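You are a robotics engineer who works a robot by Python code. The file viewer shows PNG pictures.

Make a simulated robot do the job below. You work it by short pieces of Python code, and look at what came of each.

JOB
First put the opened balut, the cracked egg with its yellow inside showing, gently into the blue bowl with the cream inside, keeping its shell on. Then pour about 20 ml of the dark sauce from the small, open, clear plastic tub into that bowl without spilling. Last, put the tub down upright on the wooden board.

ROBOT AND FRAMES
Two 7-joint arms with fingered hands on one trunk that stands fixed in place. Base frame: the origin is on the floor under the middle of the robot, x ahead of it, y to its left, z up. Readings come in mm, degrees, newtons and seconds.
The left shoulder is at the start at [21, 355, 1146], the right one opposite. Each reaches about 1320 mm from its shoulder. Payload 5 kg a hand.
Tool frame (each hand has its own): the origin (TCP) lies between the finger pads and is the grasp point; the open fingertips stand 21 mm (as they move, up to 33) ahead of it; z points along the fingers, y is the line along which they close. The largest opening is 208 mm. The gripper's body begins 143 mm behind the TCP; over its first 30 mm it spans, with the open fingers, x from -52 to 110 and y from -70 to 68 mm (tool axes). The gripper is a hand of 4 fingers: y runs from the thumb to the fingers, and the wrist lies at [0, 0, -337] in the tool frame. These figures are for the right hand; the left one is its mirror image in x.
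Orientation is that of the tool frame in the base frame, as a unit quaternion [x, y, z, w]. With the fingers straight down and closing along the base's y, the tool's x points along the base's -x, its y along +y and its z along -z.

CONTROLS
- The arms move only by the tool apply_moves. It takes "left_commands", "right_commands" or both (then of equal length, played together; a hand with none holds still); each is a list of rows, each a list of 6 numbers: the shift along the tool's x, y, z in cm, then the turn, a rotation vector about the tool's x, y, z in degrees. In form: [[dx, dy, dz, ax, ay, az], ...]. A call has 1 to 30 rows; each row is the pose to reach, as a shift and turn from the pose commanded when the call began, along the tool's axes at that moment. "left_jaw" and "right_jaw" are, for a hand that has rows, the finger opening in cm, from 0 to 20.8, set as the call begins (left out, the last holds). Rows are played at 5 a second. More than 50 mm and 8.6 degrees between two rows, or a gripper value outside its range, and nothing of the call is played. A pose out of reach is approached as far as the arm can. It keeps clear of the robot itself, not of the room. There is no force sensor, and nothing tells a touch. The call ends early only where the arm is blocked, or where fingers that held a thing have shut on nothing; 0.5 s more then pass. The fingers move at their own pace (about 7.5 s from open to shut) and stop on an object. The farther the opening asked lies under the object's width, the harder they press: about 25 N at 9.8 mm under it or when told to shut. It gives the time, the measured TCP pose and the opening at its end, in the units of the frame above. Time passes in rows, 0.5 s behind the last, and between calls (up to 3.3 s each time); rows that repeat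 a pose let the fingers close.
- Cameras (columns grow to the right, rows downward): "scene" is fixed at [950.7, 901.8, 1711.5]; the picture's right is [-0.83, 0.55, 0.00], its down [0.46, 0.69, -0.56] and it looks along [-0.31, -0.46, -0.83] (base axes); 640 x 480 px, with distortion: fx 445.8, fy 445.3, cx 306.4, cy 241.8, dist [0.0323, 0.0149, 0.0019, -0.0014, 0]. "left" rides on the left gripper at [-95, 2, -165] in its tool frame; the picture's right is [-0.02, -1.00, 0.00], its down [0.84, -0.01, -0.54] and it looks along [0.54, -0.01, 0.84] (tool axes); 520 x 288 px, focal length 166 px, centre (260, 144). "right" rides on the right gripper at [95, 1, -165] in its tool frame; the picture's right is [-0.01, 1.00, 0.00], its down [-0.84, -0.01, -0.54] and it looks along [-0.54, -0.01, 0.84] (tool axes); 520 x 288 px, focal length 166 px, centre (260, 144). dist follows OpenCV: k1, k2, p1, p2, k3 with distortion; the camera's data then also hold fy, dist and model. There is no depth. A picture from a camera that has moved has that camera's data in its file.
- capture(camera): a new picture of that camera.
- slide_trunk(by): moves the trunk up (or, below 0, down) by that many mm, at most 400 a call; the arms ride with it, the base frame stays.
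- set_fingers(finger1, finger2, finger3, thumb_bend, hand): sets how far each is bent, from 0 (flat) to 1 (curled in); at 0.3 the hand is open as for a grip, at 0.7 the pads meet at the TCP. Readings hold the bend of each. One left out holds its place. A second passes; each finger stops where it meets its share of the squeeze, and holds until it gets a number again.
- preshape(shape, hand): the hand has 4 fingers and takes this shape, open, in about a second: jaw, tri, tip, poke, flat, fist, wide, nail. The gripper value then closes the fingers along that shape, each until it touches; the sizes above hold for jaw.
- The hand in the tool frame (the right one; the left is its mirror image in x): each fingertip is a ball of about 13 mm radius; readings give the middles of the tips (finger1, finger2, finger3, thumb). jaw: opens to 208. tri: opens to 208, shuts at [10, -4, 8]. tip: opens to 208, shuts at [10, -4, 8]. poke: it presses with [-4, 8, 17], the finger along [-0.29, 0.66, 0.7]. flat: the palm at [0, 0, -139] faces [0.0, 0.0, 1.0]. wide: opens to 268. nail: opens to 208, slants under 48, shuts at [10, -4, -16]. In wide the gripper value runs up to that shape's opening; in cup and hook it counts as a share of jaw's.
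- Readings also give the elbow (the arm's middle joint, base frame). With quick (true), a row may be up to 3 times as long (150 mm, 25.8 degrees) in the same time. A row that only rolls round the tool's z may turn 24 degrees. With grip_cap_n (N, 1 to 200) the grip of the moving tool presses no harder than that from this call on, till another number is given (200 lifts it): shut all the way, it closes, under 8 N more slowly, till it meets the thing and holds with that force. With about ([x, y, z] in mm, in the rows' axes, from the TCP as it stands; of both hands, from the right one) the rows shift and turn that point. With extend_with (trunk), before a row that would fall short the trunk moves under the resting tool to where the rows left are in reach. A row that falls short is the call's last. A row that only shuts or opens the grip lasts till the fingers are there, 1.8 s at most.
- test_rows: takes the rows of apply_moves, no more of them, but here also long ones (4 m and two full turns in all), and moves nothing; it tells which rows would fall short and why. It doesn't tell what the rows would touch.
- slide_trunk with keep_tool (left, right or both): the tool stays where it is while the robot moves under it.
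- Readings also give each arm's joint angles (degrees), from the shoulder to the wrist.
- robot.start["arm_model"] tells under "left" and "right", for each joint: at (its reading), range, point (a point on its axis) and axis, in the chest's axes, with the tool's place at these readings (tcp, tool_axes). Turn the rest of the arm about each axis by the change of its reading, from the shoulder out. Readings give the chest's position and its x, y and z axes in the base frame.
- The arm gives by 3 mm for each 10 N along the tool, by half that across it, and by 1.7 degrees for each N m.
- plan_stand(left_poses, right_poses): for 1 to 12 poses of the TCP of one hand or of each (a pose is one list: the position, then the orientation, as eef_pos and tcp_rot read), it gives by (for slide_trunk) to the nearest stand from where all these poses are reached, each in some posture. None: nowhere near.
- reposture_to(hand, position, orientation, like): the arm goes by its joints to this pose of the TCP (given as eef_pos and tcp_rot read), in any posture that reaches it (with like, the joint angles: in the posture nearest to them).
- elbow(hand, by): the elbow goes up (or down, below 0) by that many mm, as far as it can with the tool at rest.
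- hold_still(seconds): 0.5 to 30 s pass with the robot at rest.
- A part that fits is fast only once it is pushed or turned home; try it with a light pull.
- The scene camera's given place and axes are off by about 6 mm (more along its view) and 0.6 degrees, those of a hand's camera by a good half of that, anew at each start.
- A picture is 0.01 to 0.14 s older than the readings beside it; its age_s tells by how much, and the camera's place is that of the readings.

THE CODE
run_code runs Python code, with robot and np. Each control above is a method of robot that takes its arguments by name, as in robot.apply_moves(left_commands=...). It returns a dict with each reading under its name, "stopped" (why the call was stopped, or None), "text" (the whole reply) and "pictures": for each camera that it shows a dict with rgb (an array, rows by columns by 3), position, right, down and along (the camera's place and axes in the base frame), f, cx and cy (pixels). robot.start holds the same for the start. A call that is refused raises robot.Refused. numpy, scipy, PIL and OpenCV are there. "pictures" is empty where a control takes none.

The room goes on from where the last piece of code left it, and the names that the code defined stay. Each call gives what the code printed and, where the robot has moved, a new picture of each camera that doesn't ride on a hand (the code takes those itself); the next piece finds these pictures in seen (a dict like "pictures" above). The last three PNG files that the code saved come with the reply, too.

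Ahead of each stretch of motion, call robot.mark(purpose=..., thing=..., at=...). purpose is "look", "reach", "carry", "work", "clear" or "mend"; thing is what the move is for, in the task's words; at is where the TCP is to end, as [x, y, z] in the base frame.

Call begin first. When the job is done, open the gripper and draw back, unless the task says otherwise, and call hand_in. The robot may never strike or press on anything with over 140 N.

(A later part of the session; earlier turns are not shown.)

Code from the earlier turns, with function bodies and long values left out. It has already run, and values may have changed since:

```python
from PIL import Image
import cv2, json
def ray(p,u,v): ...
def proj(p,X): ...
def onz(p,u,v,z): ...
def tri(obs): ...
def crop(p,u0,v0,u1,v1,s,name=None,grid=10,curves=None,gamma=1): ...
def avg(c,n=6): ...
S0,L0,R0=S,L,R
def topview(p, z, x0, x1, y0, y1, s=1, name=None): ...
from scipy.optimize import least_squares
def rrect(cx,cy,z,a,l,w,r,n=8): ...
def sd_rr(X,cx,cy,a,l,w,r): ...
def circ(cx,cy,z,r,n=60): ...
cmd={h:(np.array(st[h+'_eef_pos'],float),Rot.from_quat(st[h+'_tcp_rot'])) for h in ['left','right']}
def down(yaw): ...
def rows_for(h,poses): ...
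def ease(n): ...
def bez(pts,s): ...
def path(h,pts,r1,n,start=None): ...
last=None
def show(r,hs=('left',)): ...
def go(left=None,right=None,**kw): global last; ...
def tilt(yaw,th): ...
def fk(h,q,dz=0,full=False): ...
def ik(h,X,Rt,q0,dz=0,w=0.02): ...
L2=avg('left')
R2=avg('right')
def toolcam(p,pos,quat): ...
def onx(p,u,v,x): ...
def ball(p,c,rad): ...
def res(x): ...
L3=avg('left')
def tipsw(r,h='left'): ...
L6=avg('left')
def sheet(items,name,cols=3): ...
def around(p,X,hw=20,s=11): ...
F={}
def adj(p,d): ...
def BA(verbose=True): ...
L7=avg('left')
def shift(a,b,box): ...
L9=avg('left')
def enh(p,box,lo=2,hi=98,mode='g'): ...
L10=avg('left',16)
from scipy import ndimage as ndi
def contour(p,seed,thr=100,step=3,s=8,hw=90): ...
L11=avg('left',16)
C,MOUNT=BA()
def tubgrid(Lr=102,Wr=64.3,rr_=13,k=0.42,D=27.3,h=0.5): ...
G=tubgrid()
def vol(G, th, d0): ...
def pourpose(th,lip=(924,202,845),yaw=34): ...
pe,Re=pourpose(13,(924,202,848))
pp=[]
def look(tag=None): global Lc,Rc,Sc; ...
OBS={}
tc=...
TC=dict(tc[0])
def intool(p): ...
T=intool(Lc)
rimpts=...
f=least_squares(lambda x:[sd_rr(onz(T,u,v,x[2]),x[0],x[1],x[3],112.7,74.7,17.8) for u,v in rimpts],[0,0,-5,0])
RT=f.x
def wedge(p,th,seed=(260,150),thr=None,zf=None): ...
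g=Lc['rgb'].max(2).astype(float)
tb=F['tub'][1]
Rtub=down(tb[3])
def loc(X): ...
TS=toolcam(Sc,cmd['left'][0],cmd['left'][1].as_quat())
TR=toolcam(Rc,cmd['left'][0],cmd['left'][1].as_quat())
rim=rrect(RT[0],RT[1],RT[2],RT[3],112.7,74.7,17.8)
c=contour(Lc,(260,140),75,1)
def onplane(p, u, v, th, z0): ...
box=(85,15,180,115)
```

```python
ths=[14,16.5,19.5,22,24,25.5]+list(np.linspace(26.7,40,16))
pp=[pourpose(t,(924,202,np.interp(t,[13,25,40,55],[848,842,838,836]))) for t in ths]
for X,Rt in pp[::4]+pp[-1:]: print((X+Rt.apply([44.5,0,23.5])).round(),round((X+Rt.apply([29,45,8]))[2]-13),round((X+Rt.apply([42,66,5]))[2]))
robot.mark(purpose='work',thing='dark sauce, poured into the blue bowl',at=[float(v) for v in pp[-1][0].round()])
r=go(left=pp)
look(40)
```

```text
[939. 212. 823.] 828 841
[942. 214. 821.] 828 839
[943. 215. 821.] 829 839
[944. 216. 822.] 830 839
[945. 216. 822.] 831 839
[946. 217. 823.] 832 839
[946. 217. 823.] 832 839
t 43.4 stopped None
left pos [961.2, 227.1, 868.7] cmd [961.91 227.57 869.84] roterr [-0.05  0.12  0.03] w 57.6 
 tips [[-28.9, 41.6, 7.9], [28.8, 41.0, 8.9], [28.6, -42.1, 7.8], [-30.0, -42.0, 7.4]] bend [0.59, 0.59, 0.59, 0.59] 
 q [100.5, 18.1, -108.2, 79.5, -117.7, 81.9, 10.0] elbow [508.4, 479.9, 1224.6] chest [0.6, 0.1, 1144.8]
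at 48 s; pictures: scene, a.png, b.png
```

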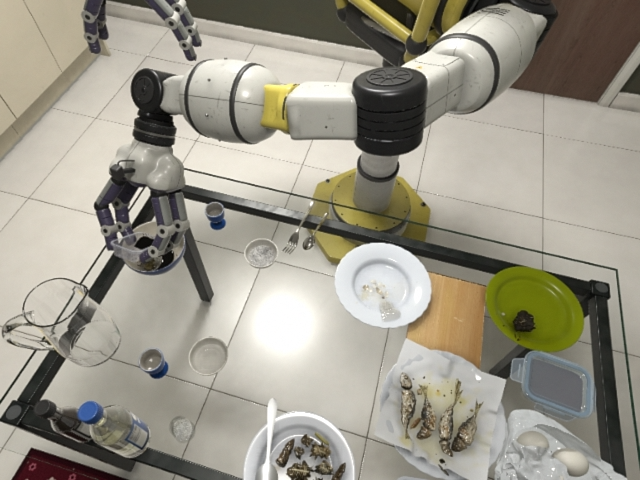

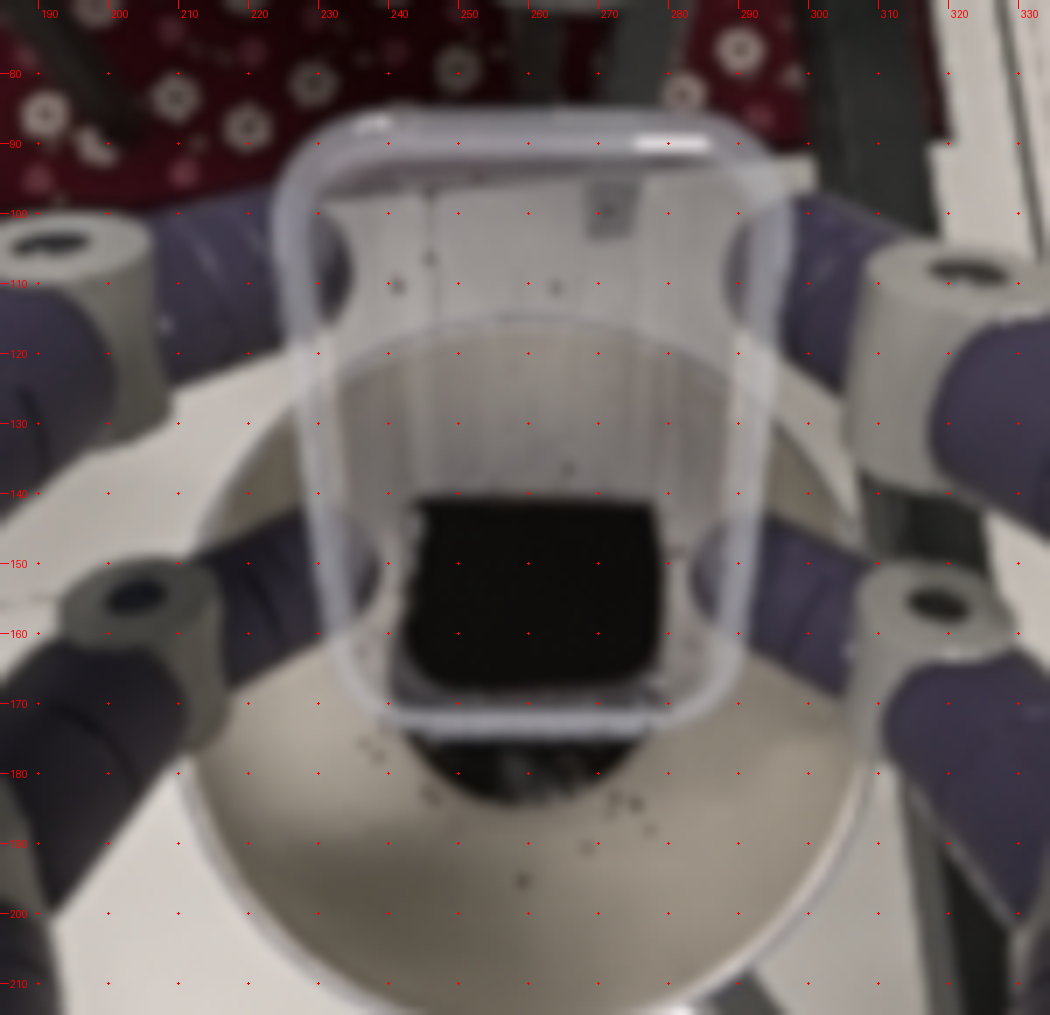

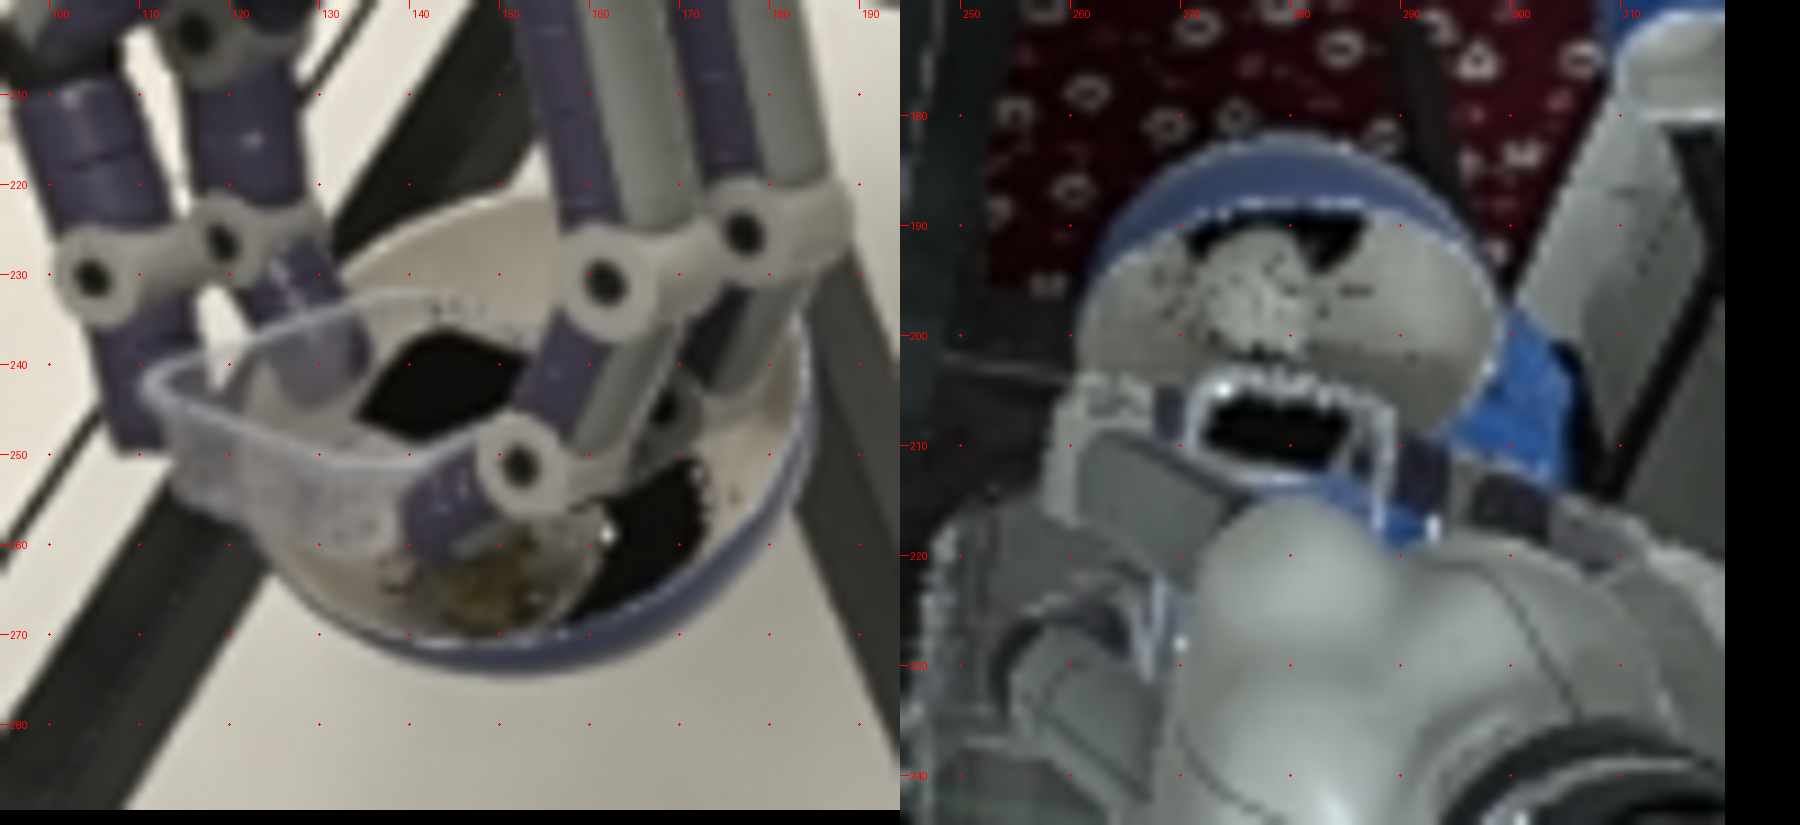

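```python
Ln=adj(avg('left',3),MOUNT['l'])
for zf in (19,21.5):
    print('zf',zf);wedge(Lc,40,seed=(260,155),zf=zf);wedge(Ln,40,seed=(260,155),zf=zf)
g=Ln['rgb'].max(2).astype(float);print(g[136:176,255:266].mean(1).round())
T=intool(Ln)
TS=toolcam(Sc,cmd['left'][0],cmd['left'][1].as_quat());TR=toolcam(Rc,cmd['left'][0],cmd['left'][1].as_quat())
c=contour(Ln,(260,155),38,1)
crop(TS,105,220,165,265,18,'a.png',grid=5,curves=[rim]+[np.array([onplane(T,u,v,40,z) for u,v in c]) for z in (33,38)])
crop(TR,262,195,296,222,30,'b.png',grid=5,curves=[rim]+[np.array([onplane(T,u,v,40,z) for u,v in c]) for z in (33,38)])
crop(T,220,125,300,200,14,'c.png',grid=5,curves=[rim],gamma=.7)
for z in (758,761,764): print([np.linalg.norm(onz(Ln,u,v,z)[:2]-[932.5,207.5]).round(1) for u,v in [(242.5,175),(248,181.3),(259,184.6),(270,181.7),(277,175)]],[np.linalg.norm(onz(Sc,u,v,z)[:2]-[932.5,207.5]).round(1) for u,v in [(173.5,255),(172,261)]])
```

```text
zf 19
247 140.4 167.5 heel [18.85 18.19 19.  ] lip side [45.83 17.38 -3.63] wall x there 50.0
254 140.3 169.3 heel [18.52  8.99 19.  ] lip side [47.38  8.33 -5.22] wall x there 50.7
261 140.5 168.3 heel [18.72 -0.2  19.  ] lip side [46.39 -0.64 -4.22] wall x there 50.2
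268 140.6 168.1 heel [18.78 -9.41 19.  ] lip side [46.17 -9.65 -3.98] wall x there 50.1
275 141.1 166.0 heel [ 19.39 -18.65  19.  ] lip side [ 44.24 -18.7   -1.85] wall x there 49.2
247 140.7 166.6 heel [19.38 18.2  19.  ] lip side [45.2  17.43 -2.66] wall x there 49.6
254 140.5 167.8 heel [18.93  8.99 19.  ] lip side [46.05  8.37 -3.76] wall x there 50.0
261 141.1 167.5 heel [19.57 -0.22 19.  ] lip side [45.94 -0.64 -3.13] wall x there 49.8
268 140.8 167.1 heel [19.09 -9.42 19.  ] lip side [45.33 -9.65 -3.01] wall x there 49.7
275 141.9 165.5 heel [ 20.55 -18.72  19.  ] lip side [ 44.29 -18.77  -0.93] wall x there 48.9
zf 21.5
247 140.4 167.5 heel [20.39 18.4  21.5 ] lip side [47.72 17.59 -1.44] wall x there 49.1
254 140.3 169.3 heel [20.05  9.08 21.5 ] lip side [49.3   8.41 -3.04] wall x there 49.7
261 140.5 168.3 heel [20.25 -0.24 21.5 ] lip side [48.29 -0.68 -2.03] wall x there 49.3
268 140.6 168.1 heel [20.31 -9.56 21.5 ] lip side [48.07 -9.81 -1.79] wall x there 49.2
275 141.1 166.0 heel [ 20.93 -18.93  21.5 ] lip side [ 46.11 -18.98   0.37] wall x there 48.3
247 140.7 166.6 heel [20.93 18.42 21.5 ] lip side [47.09 17.64 -0.45] wall x there 48.7
254 140.5 167.8 heel [20.46  9.08 21.5 ] lip side [47.95  8.46 -1.57] wall x there 49.1
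261 141.1 167.5 heel [21.12 -0.25 21.5 ] lip side [47.84 -0.68 -0.92] wall x there 48.9
268 140.8 167.1 heel [20.63 -9.58 21.5 ] lip side [47.21 -9.81 -0.81] wall x there 48.8
275 141.9 165.5 heel [ 22.1  -19.01  21.5 ] lip side [ 46.17 -19.05   1.31] wall x there 47.9
[111. 108. 106. 107.  96.  62.  25.  13.  14.  13.  13.  13.  13.  13.  14.  14.  14.  13.  14.  14.  13.  14.  14.  14.  14.  14.  14.  13.  14.  14.  16.
  31.  51.  62.  67.  90. 120. 134. 117.  73.]
[np.float64(37.0), np.float64(36.0), np.float64(33.5), np.float64(32.5), np.float64(32.9)] [np.float64(35.4), np.float64(34.9)]
[np.float64(36.6), np.float64(35.7), np.float64(33.2), np.float64(32.1), np.float64(32.6)] [np.float64(36.0), np.float64(36.4)]
[np.float64(36.3), np.float64(35.3), np.float64(32.8), np.float64(31.8), np.float64(32.2)] [np.float64(36.7), np.float64(37.9)]
at 52 s; pictures: a.png, b.png, c.png
```

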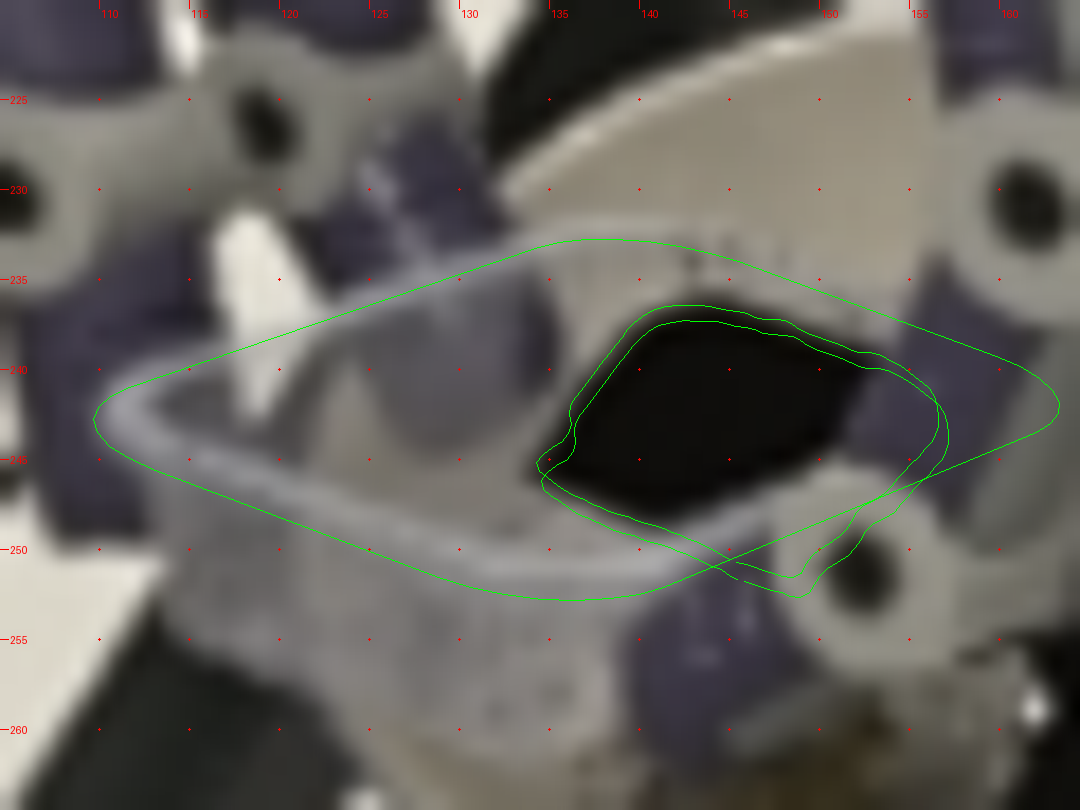

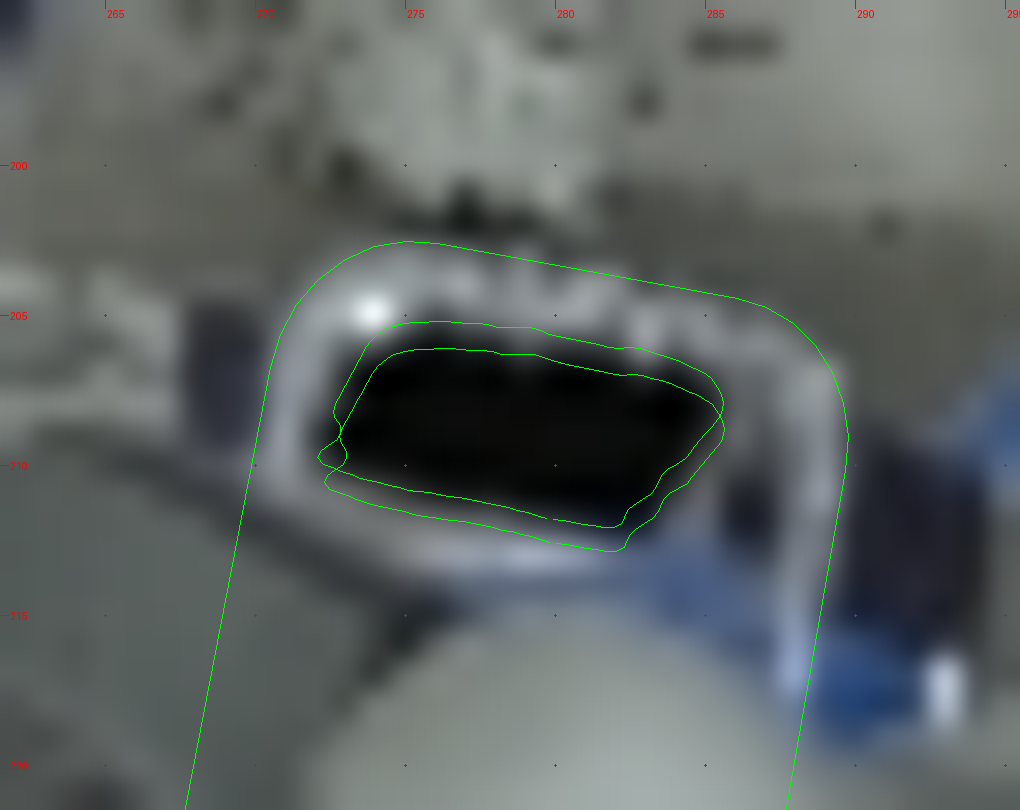

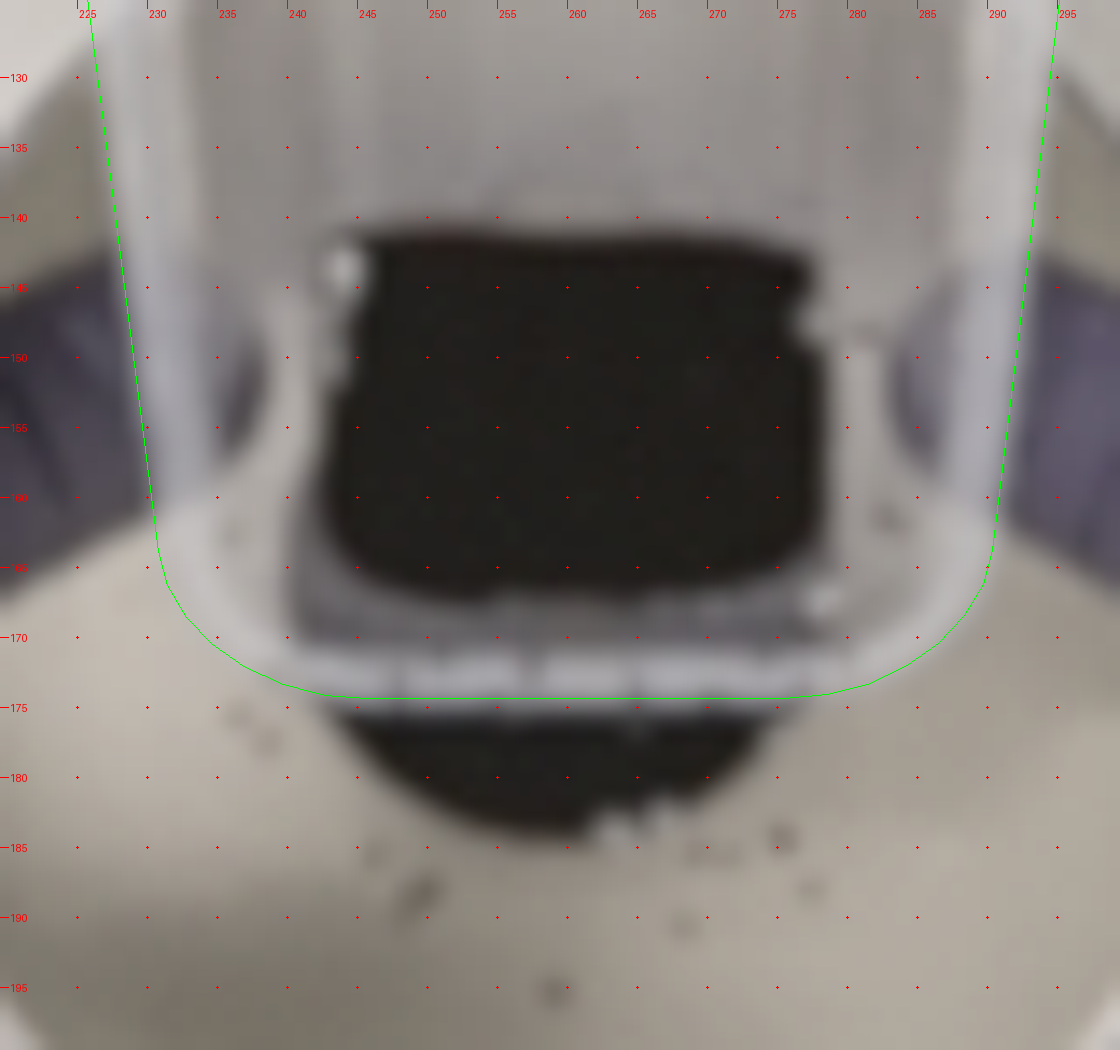

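```python
Ln=adj(avg('left',3),MOUNT['l'])
wedge(Ln,40,seed=(260,155),zf=19)
crop(Ln,200,105,320,225,10,'a.png',grid=5,gamma=.8)
# profile across the near wall in the side view L6, in tub coordinates on the table plane
g6=L6['rgb'].astype(float).mean(2)
def prof(p,g,pts_fn,ts,ss):
    return np.array([ndi.map_coordinates(g,proj(p,[pts_fn(t,s) for s in ss]).T[::-1],order=1).mean() for t in ts])
W=lambda x,y,z: Rtub.apply([x,y,z])+np.array([tb[0],tb[1],778.2])
ts=np.arange(-32,-6,0.5)
pr=prof(C['L6'],g6,lambda t,s:W(s,t,28.7),ts,np.linspace(-8,22,30))
print(list(zip(ts.tolist(),pr.round().tolist())))
crop(L6,135,45,175,85,25,'b.png',grid=5)
sheet([(R2,298,194,332,224,24),(L0,372,0,422,22,16)],'c.png',cols=2)
```

```text
247 140.9 166.7 heel [19.69 18.21 19.  ] lip side [45.38 17.45 -2.55] wall x there 49.5
254 140.5 167.8 heel [18.85  8.99 19.  ] lip side [46.05  8.37 -3.82] wall x there 50.1
261 141.0 167.9 heel [19.52 -0.22 19.  ] lip side [46.34 -0.64 -3.5 ] wall x there 49.9
268 140.8 166.8 heel [19.04 -9.42 19.  ] lip side [44.99 -9.65 -2.77] wall x there 49.6
275 149.8 165.4 heel [ 33.18 -19.53  19.  ] lip side [ 49.33 -19.56   5.45] wall x there 46.2
[(-32.0, 188.0), (-31.5, 188.0), (-31.0, 188.0), (-30.5, 187.0), (-30.0, 187.0), (-29.5, 186.0), (-29.0, 185.0), (-28.5, 183.0), (-28.0, 181.0), (-27.5, 177.0), (-27.0, 171.0), (-26.5, 165.0), (-26.0, 158.0), (-25.5, 150.0), (-25.0, 143.0), (-24.5, 135.0), (-24.0, 129.0), (-23.5, 125.0), (-23.0, 122.0), (-22.5, 121.0), (-22.0, 122.0), (-21.5, 124.0), (-21.0, 126.0), (-20.5, 128.0), (-20.0, 130.0), (-19.5, 132.0), (-19.0, 132.0), (-18.5, 131.0), (-18.0, 130.0), (-17.5, 127.0), (-17.0, 123.0), (-16.5, 117.0), (-16.0, 110.0), (-15.5, 101.0), (-15.0, 91.0), (-14.5, 80.0), (-14.0, 68.0), (-13.5, 56.0), (-13.0, 45.0), (-12.5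, 34.0), (-12.0, 25.0), (-11.5, 18.0), (-11.0, 14.0), (-10.5, 11.0), (-10.0, 10.0), (-9.5, 10.0), (-9.0, 10.0), (-8.5, 10.0), (-8.0, 10.0), (-7.5, 10.0), (-7.0, 10.0), (-6.5, 10.0)]
at 56 s; pictures: a.png, b.png, c.png
```

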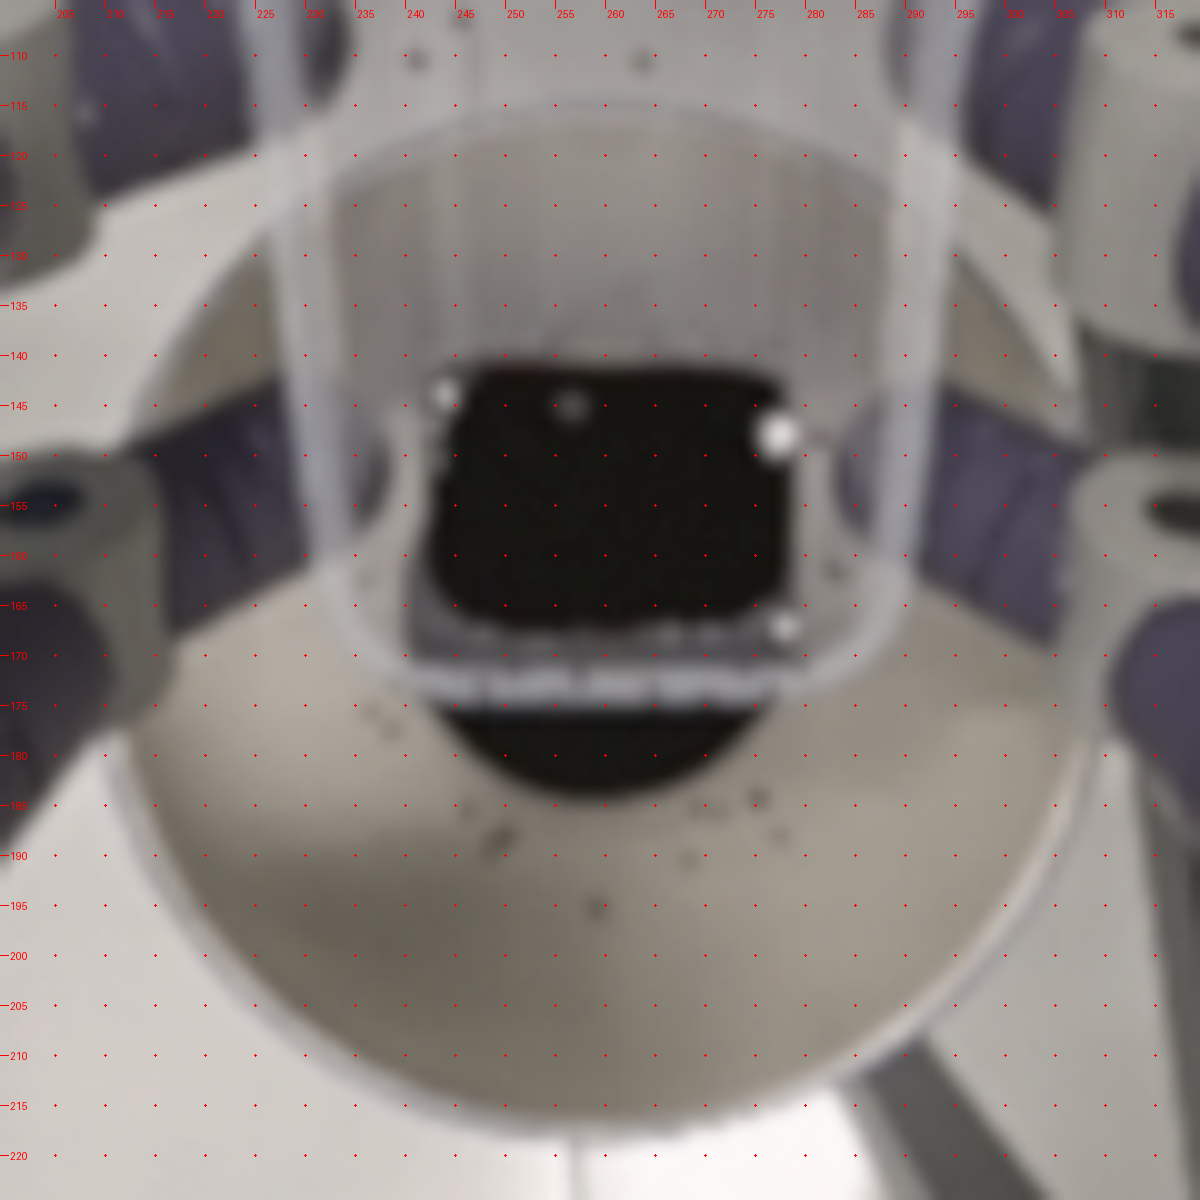

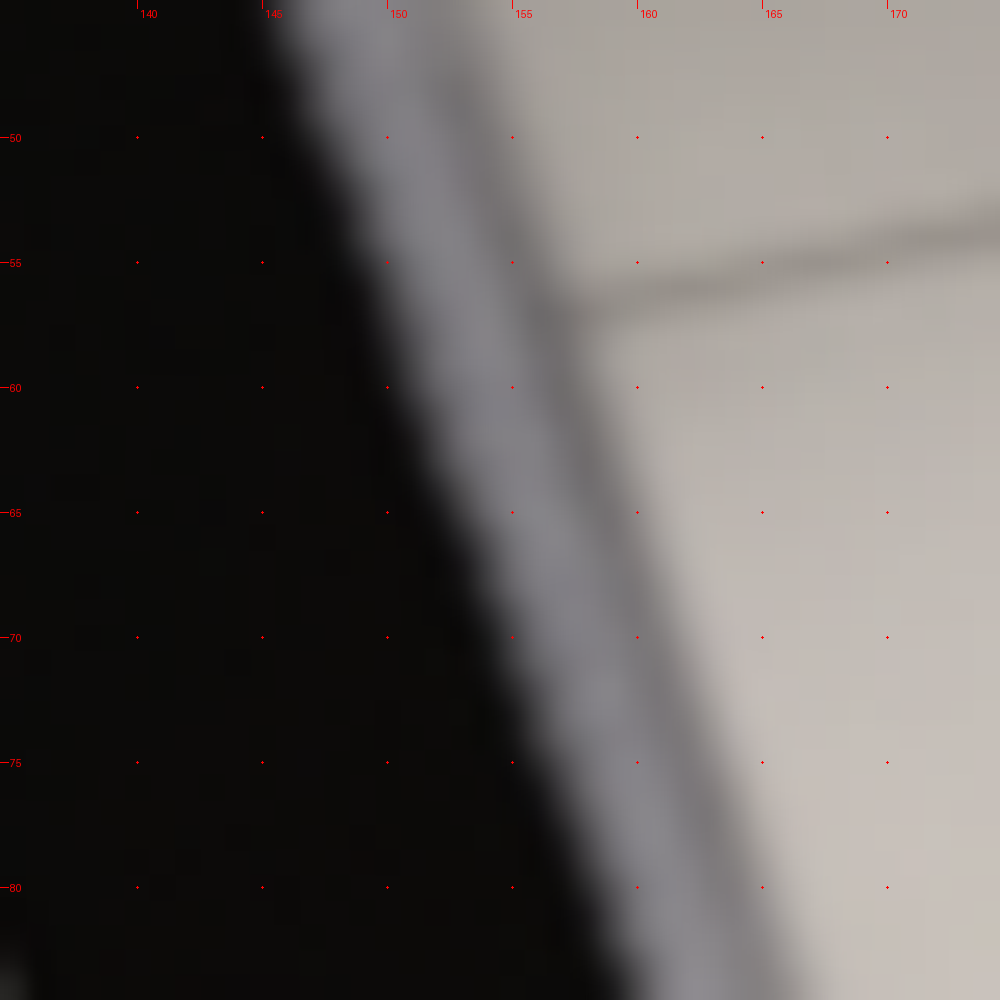

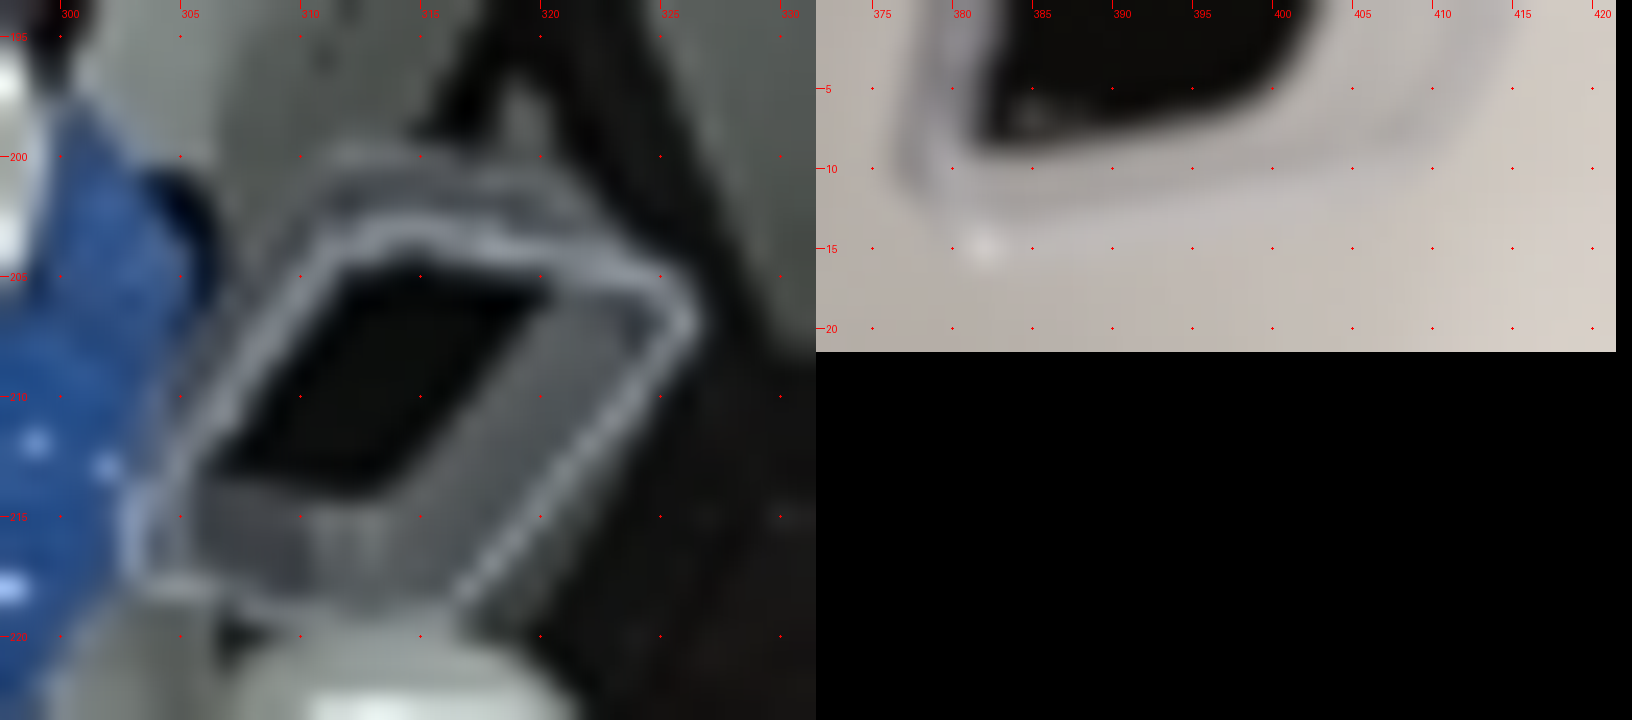

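```python
Sn=adj(avg('scene',4),MOUNT['s'])
TS=toolcam(Sn,cmd['left'][0],cmd['left'][1].as_quat())
rp_=[(110.3,242),(113,239.2),(122,236.6),(128,234.4),(133,232.6),(138,231.7),(144,232.3),(150,234.3),(114,245),(122,248.4),(130,251.3),(137,251.9),(142,251.2)]
def sh(p,d): q=dict(p);q['cx']=p['cx']+d[0];q['cy']=p['cy']+d[1];return q
def dist_curve(p,Cv,uv):
    q=proj(p,Cv).astype(np.float32);return cv2.pointPolygonTest(q.reshape(-1,1,2),(float(uv[0]),float(uv[1])),True)
f=least_squares(lambda d:[dist_curve(sh(TS,d),rim,uv) for uv in rp_],[0.3,-1],diff_step=1e-2);print(f.x,f.fun)
TSs=sh(TS,f.x)
c=contour(Ln,(260,155),38,1)
im1=crop(TSs,105,225,160,270,17,grid=5,curves=[rim,rrect(RT[0],RT[1],RT[2]+30,RT[3],90,52,11)])
im2=crop(TSs,105,225,160,270,17,grid=5,curves=[np.array([onplane(T,u,v,40,z) for u,v in c]) for z in (35.5,40)])
out=Image.new('RGB',(im1.width*2,im1.height));out.paste(im1,(0,0));out.paste(im2,(im1.width,0));out.save('a.png')
S13=OBS[13][1];TS13=toolcam(S13,OBS[13][3][0],OBS[13][3][1].as_quat())
crop(TS13,100,228,170,280,17,'b.png',grid=5,curves=[rim,rrect(RT[0],RT[1],RT[2]+30,RT[3],90,52,11)])
# pool against the bowl's rim in the same picture
rb=[(210,181),(214,193),(224,206.5),(240,216),(258,219),(276,216.5),(292,208),(304,193),(309.5,178),(260,114),(240,117.5),(280,118.5)]
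fb=least_squares(lambda x:[np.linalg.norm(onz(Ln,u,v,817.5)[:2]-x[:2])-x[2] for u,v in rb],[932,207,74]);print('rim',fb.x,fb.fun)
pl=[(240,166),(240.3,170),(243,176.3),(249,182),(258.5,184.7),(268,182.3),(275.5,176.3),(278.7,168)]
fp=least_squares(lambda x:[np.linalg.norm(onz(Ln,u,v,760)[:2]-x[:2])-x[2] for u,v in pl],[932,207,35]);print('pool',fp.x,fp.fun)
```

```text
[ 0.2  -1.01] [ 0.32 -0.41  0.04 -0.1  -0.18 -0.1  -0.2  -0.28 -0.11 -0.48 -0.44 -0.06 -0.27]
rim [932.   211.15  75.08] [-1.43 -0.05  0.93  0.48 -0.33  0.11  0.58 -0.25 -0.69  0.2   0.42  0.03]
pool [931.99 210.96  34.91] [-0.44  0.1   0.33  0.28 -0.06 -0.59  0.24  0.14]
at 60 s; pictures: a.png, b.png
```

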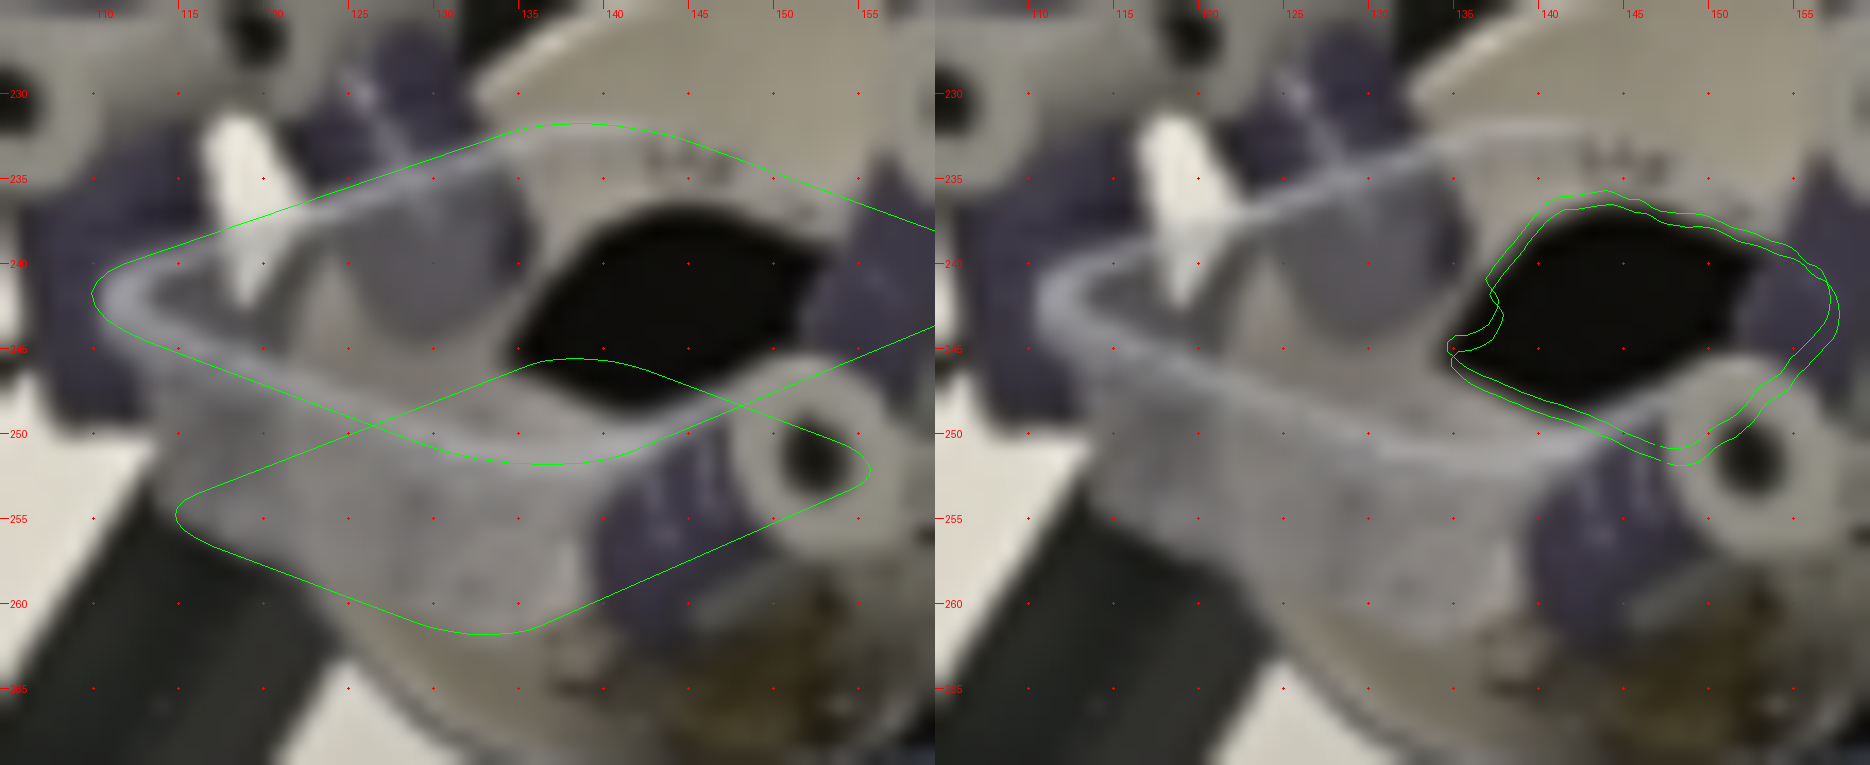

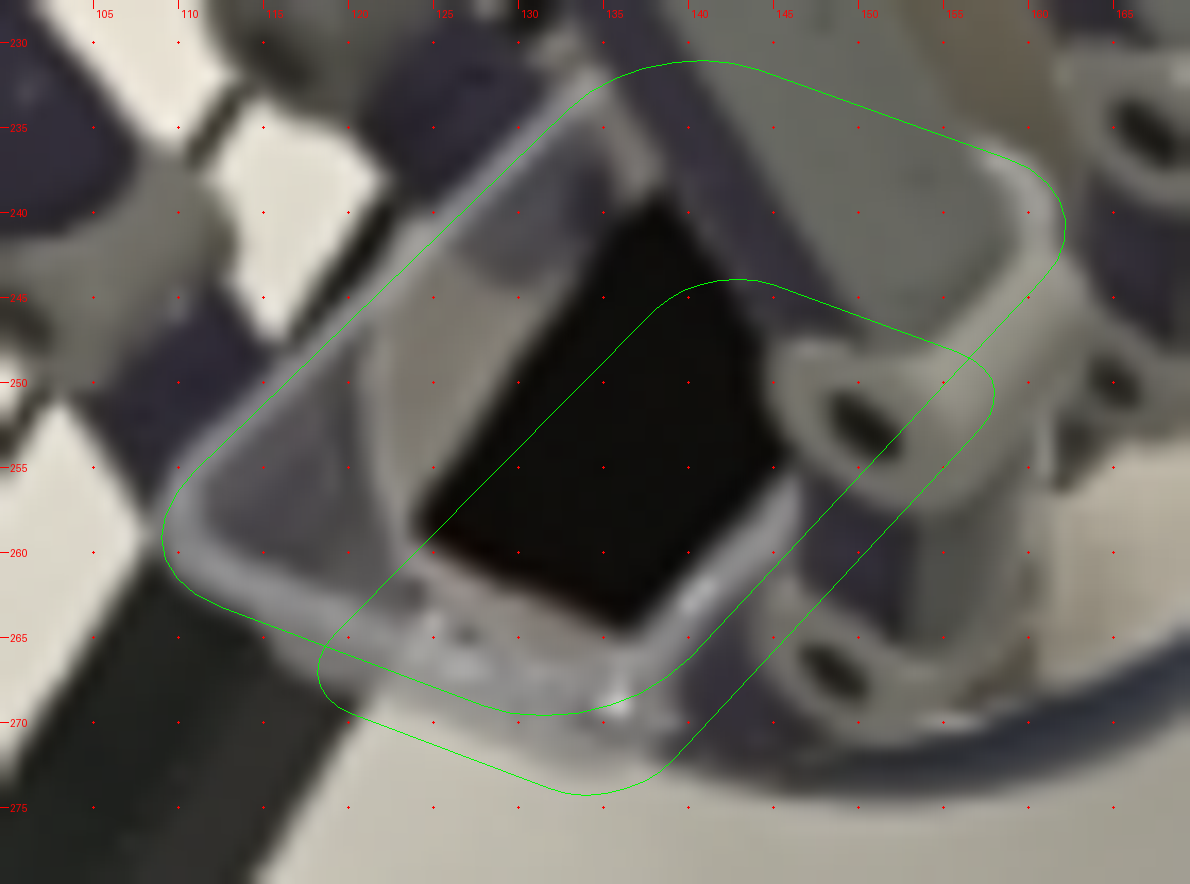

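```python
lipz=lambda t: np.interp(t,[13,25,40,55],[848,842,838,836])
pp=[pourpose(t,(924,202,lipz(t))) for t in [40.6,41.6,42.7,43.8,44.8,45.6,46]]
robot.mark(purpose='work',thing='dark sauce, poured into the blue bowl',at=[float(v) for v in pp[-1][0].round()])
r=go(left=pp)
```

```text
t 62.1 stopped None
left pos [959.5, 224.0, 874.8] cmd [958.94 225.57 873.65] roterr [-0.01  0.26 -0.26] w 57.6 
 tips [[-28.4, 42.8, 7.5], [28.3, 42.1, 7.9], [29.0, -40.2, 7.7], [-29.5, -40.8, 8.3]] bend [0.58, 0.59, 0.6, 0.59] 
 q [101.1, 17.3, -110.5, 82.7, -123.0, 83.4, 14.9] elbow [511.1, 473.9, 1225.6] chest [0.6, 0.1, 1144.8]
at 62 s; pictures: scene
```

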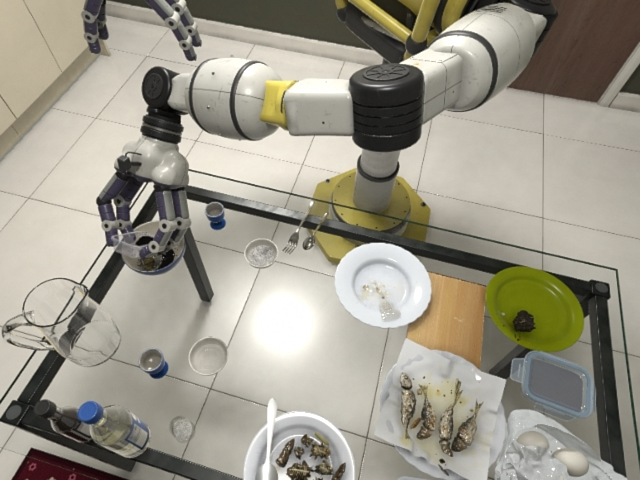

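```python
look(46)
wedge(Lc,46,seed=(260,157),zf=19)
def vest(th,hx,zf):
    Gm=tubgrid(92.4,53.5,12.5,0.15,zf-RT[2]);X,Y,dep,h=Gm
    s=(19-RT[2])-(X+RT[0]-hx)*np.tan(np.radians(th));return (np.clip(dep-s,0,None)*(dep>0)).sum()*h*h/1000
for zf in (20,21,22): print(zf,vest(13,-23.7,zf),vest(40,19.3,zf),[round(vest(46,hx,zf),1) for hx in (22,23,24,25)])
```

```text
247 144.4 165.8 heel [25.15 18.36 19.  ] lip side [44.87 17.51 -1.42] wall x there 49.1
254 144.8 167.2 heel [25.66  9.03 19.  ] lip side [46.27  8.42 -2.34] wall x there 49.4
261 144.4 167.2 heel [24.87 -0.31 19.  ] lip side [45.82 -0.64 -2.69] wall x there 49.6
268 145.1 166.4 heel [25.76 -9.69 19.  ] lip side [45.43 -9.72 -1.38] wall x there 49.0
275 145.5 163.9 heel [ 26.28 -19.09  19.  ] lip side [ 43.35 -18.87   1.33] wall x there 47.9
20 27.161949637621145 12.192199394552553 [np.float64(11.9), np.float64(10.7), np.float64(9.6), np.float64(8.6)]
21 30.404054351867803 13.262534173142933 [np.float64(12.9), np.float64(11.6), np.float64(10.5), np.float64(9.4)]
22 33.83746379990799 14.380888153743689 [np.float64(13.8), np.float64(12.6), np.float64(11.4), np.float64(10.2)]
at 67 s; pictures: a.png, b.png
```

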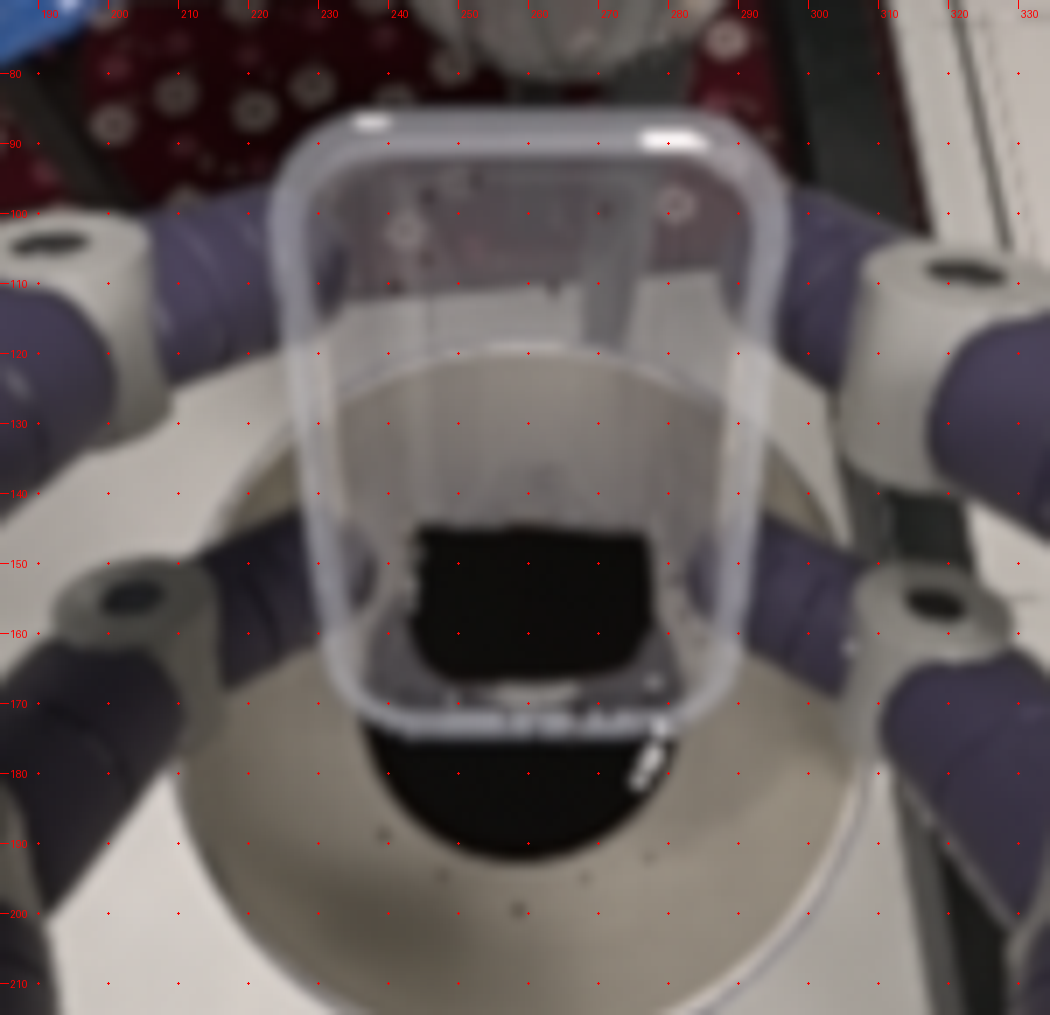

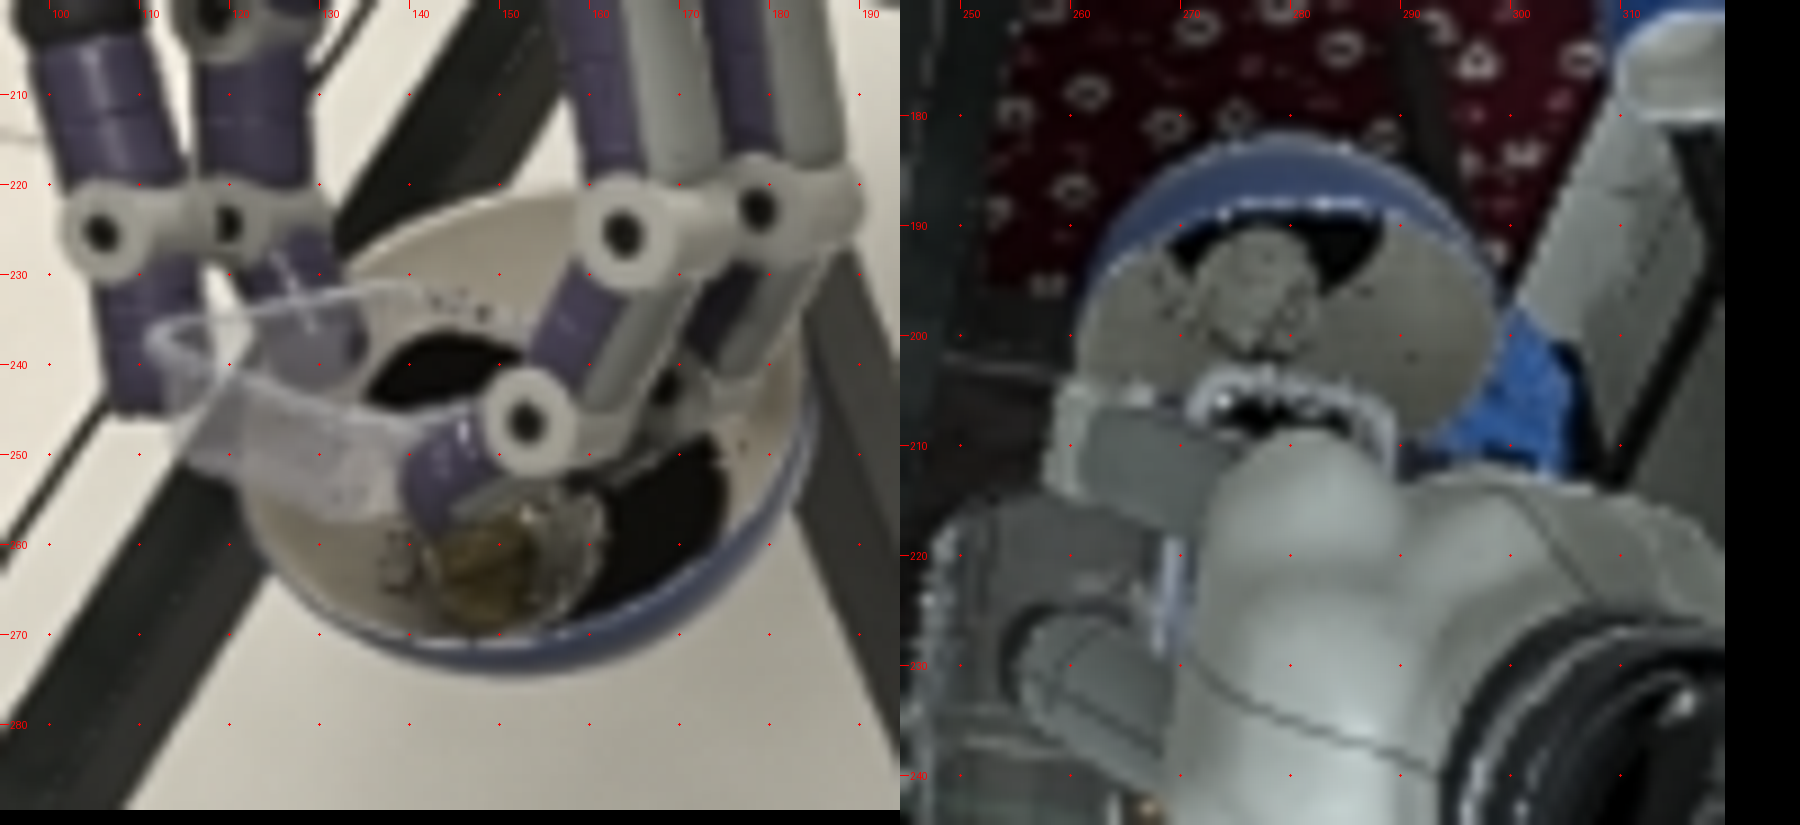

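```python
pp=[]
for s in ease(10):
    pp.append(pourpose(46-40*s,(924-14*s,202-9.5*s,lipz(46)+35*s)))
robot.mark(purpose='work',thing='dark sauce, poured into the blue bowl',at=[float(v) for v in pp[-1][0].round()])
print(robot.test_rows(left_commands=rows_for('left',pp))['text'])
r=go(left=pp)
look(6)
zb=760
topview(Sc,zb,270,620,560,930,3,'c.png')
print('scratch',tri([(C['S'],457.5,319),(C['L0'],186,105)]),tri([(C['S'],453.5,317),(C['L0'],189.5,105)]))
```

```text
every row is in reach
left fingertips at the last pose, as now bent (base frame): [[957.0, 276.0, 868.0], [910.0, 243.0, 862.0], [955.0, 175.0, 862.0], [1004.0, 208.0, 868.0]]
t 69.3 stopped None
left pos [955.6, 222.1, 872.5] cmd [956.19 223.66 873.03] roterr [-0.03 -0.    0.  ] w 57.5 
 tips [[-28.4, 42.8, 7.5], [28.3, 42.1, 7.9], [29.0, -40.2, 7.7], [-29.5, -40.8, 8.3]] bend [0.58, 0.59, 0.6, 0.59] 
 q [96.2, 14.2, -95.0, 49.6, -88.9, 89.0, -20.8] elbow [520.9, 443.9, 1196.4] chest [0.8, 0.0, 1144.8]
scratch (array([423.57, 740.88, 768.51]), [0.7, 0.7]) (array([427.14, 732.03, 767.04]), [0.9, 0.9])
at 71 s; pictures: scene, a.png, b.png, c.png
```

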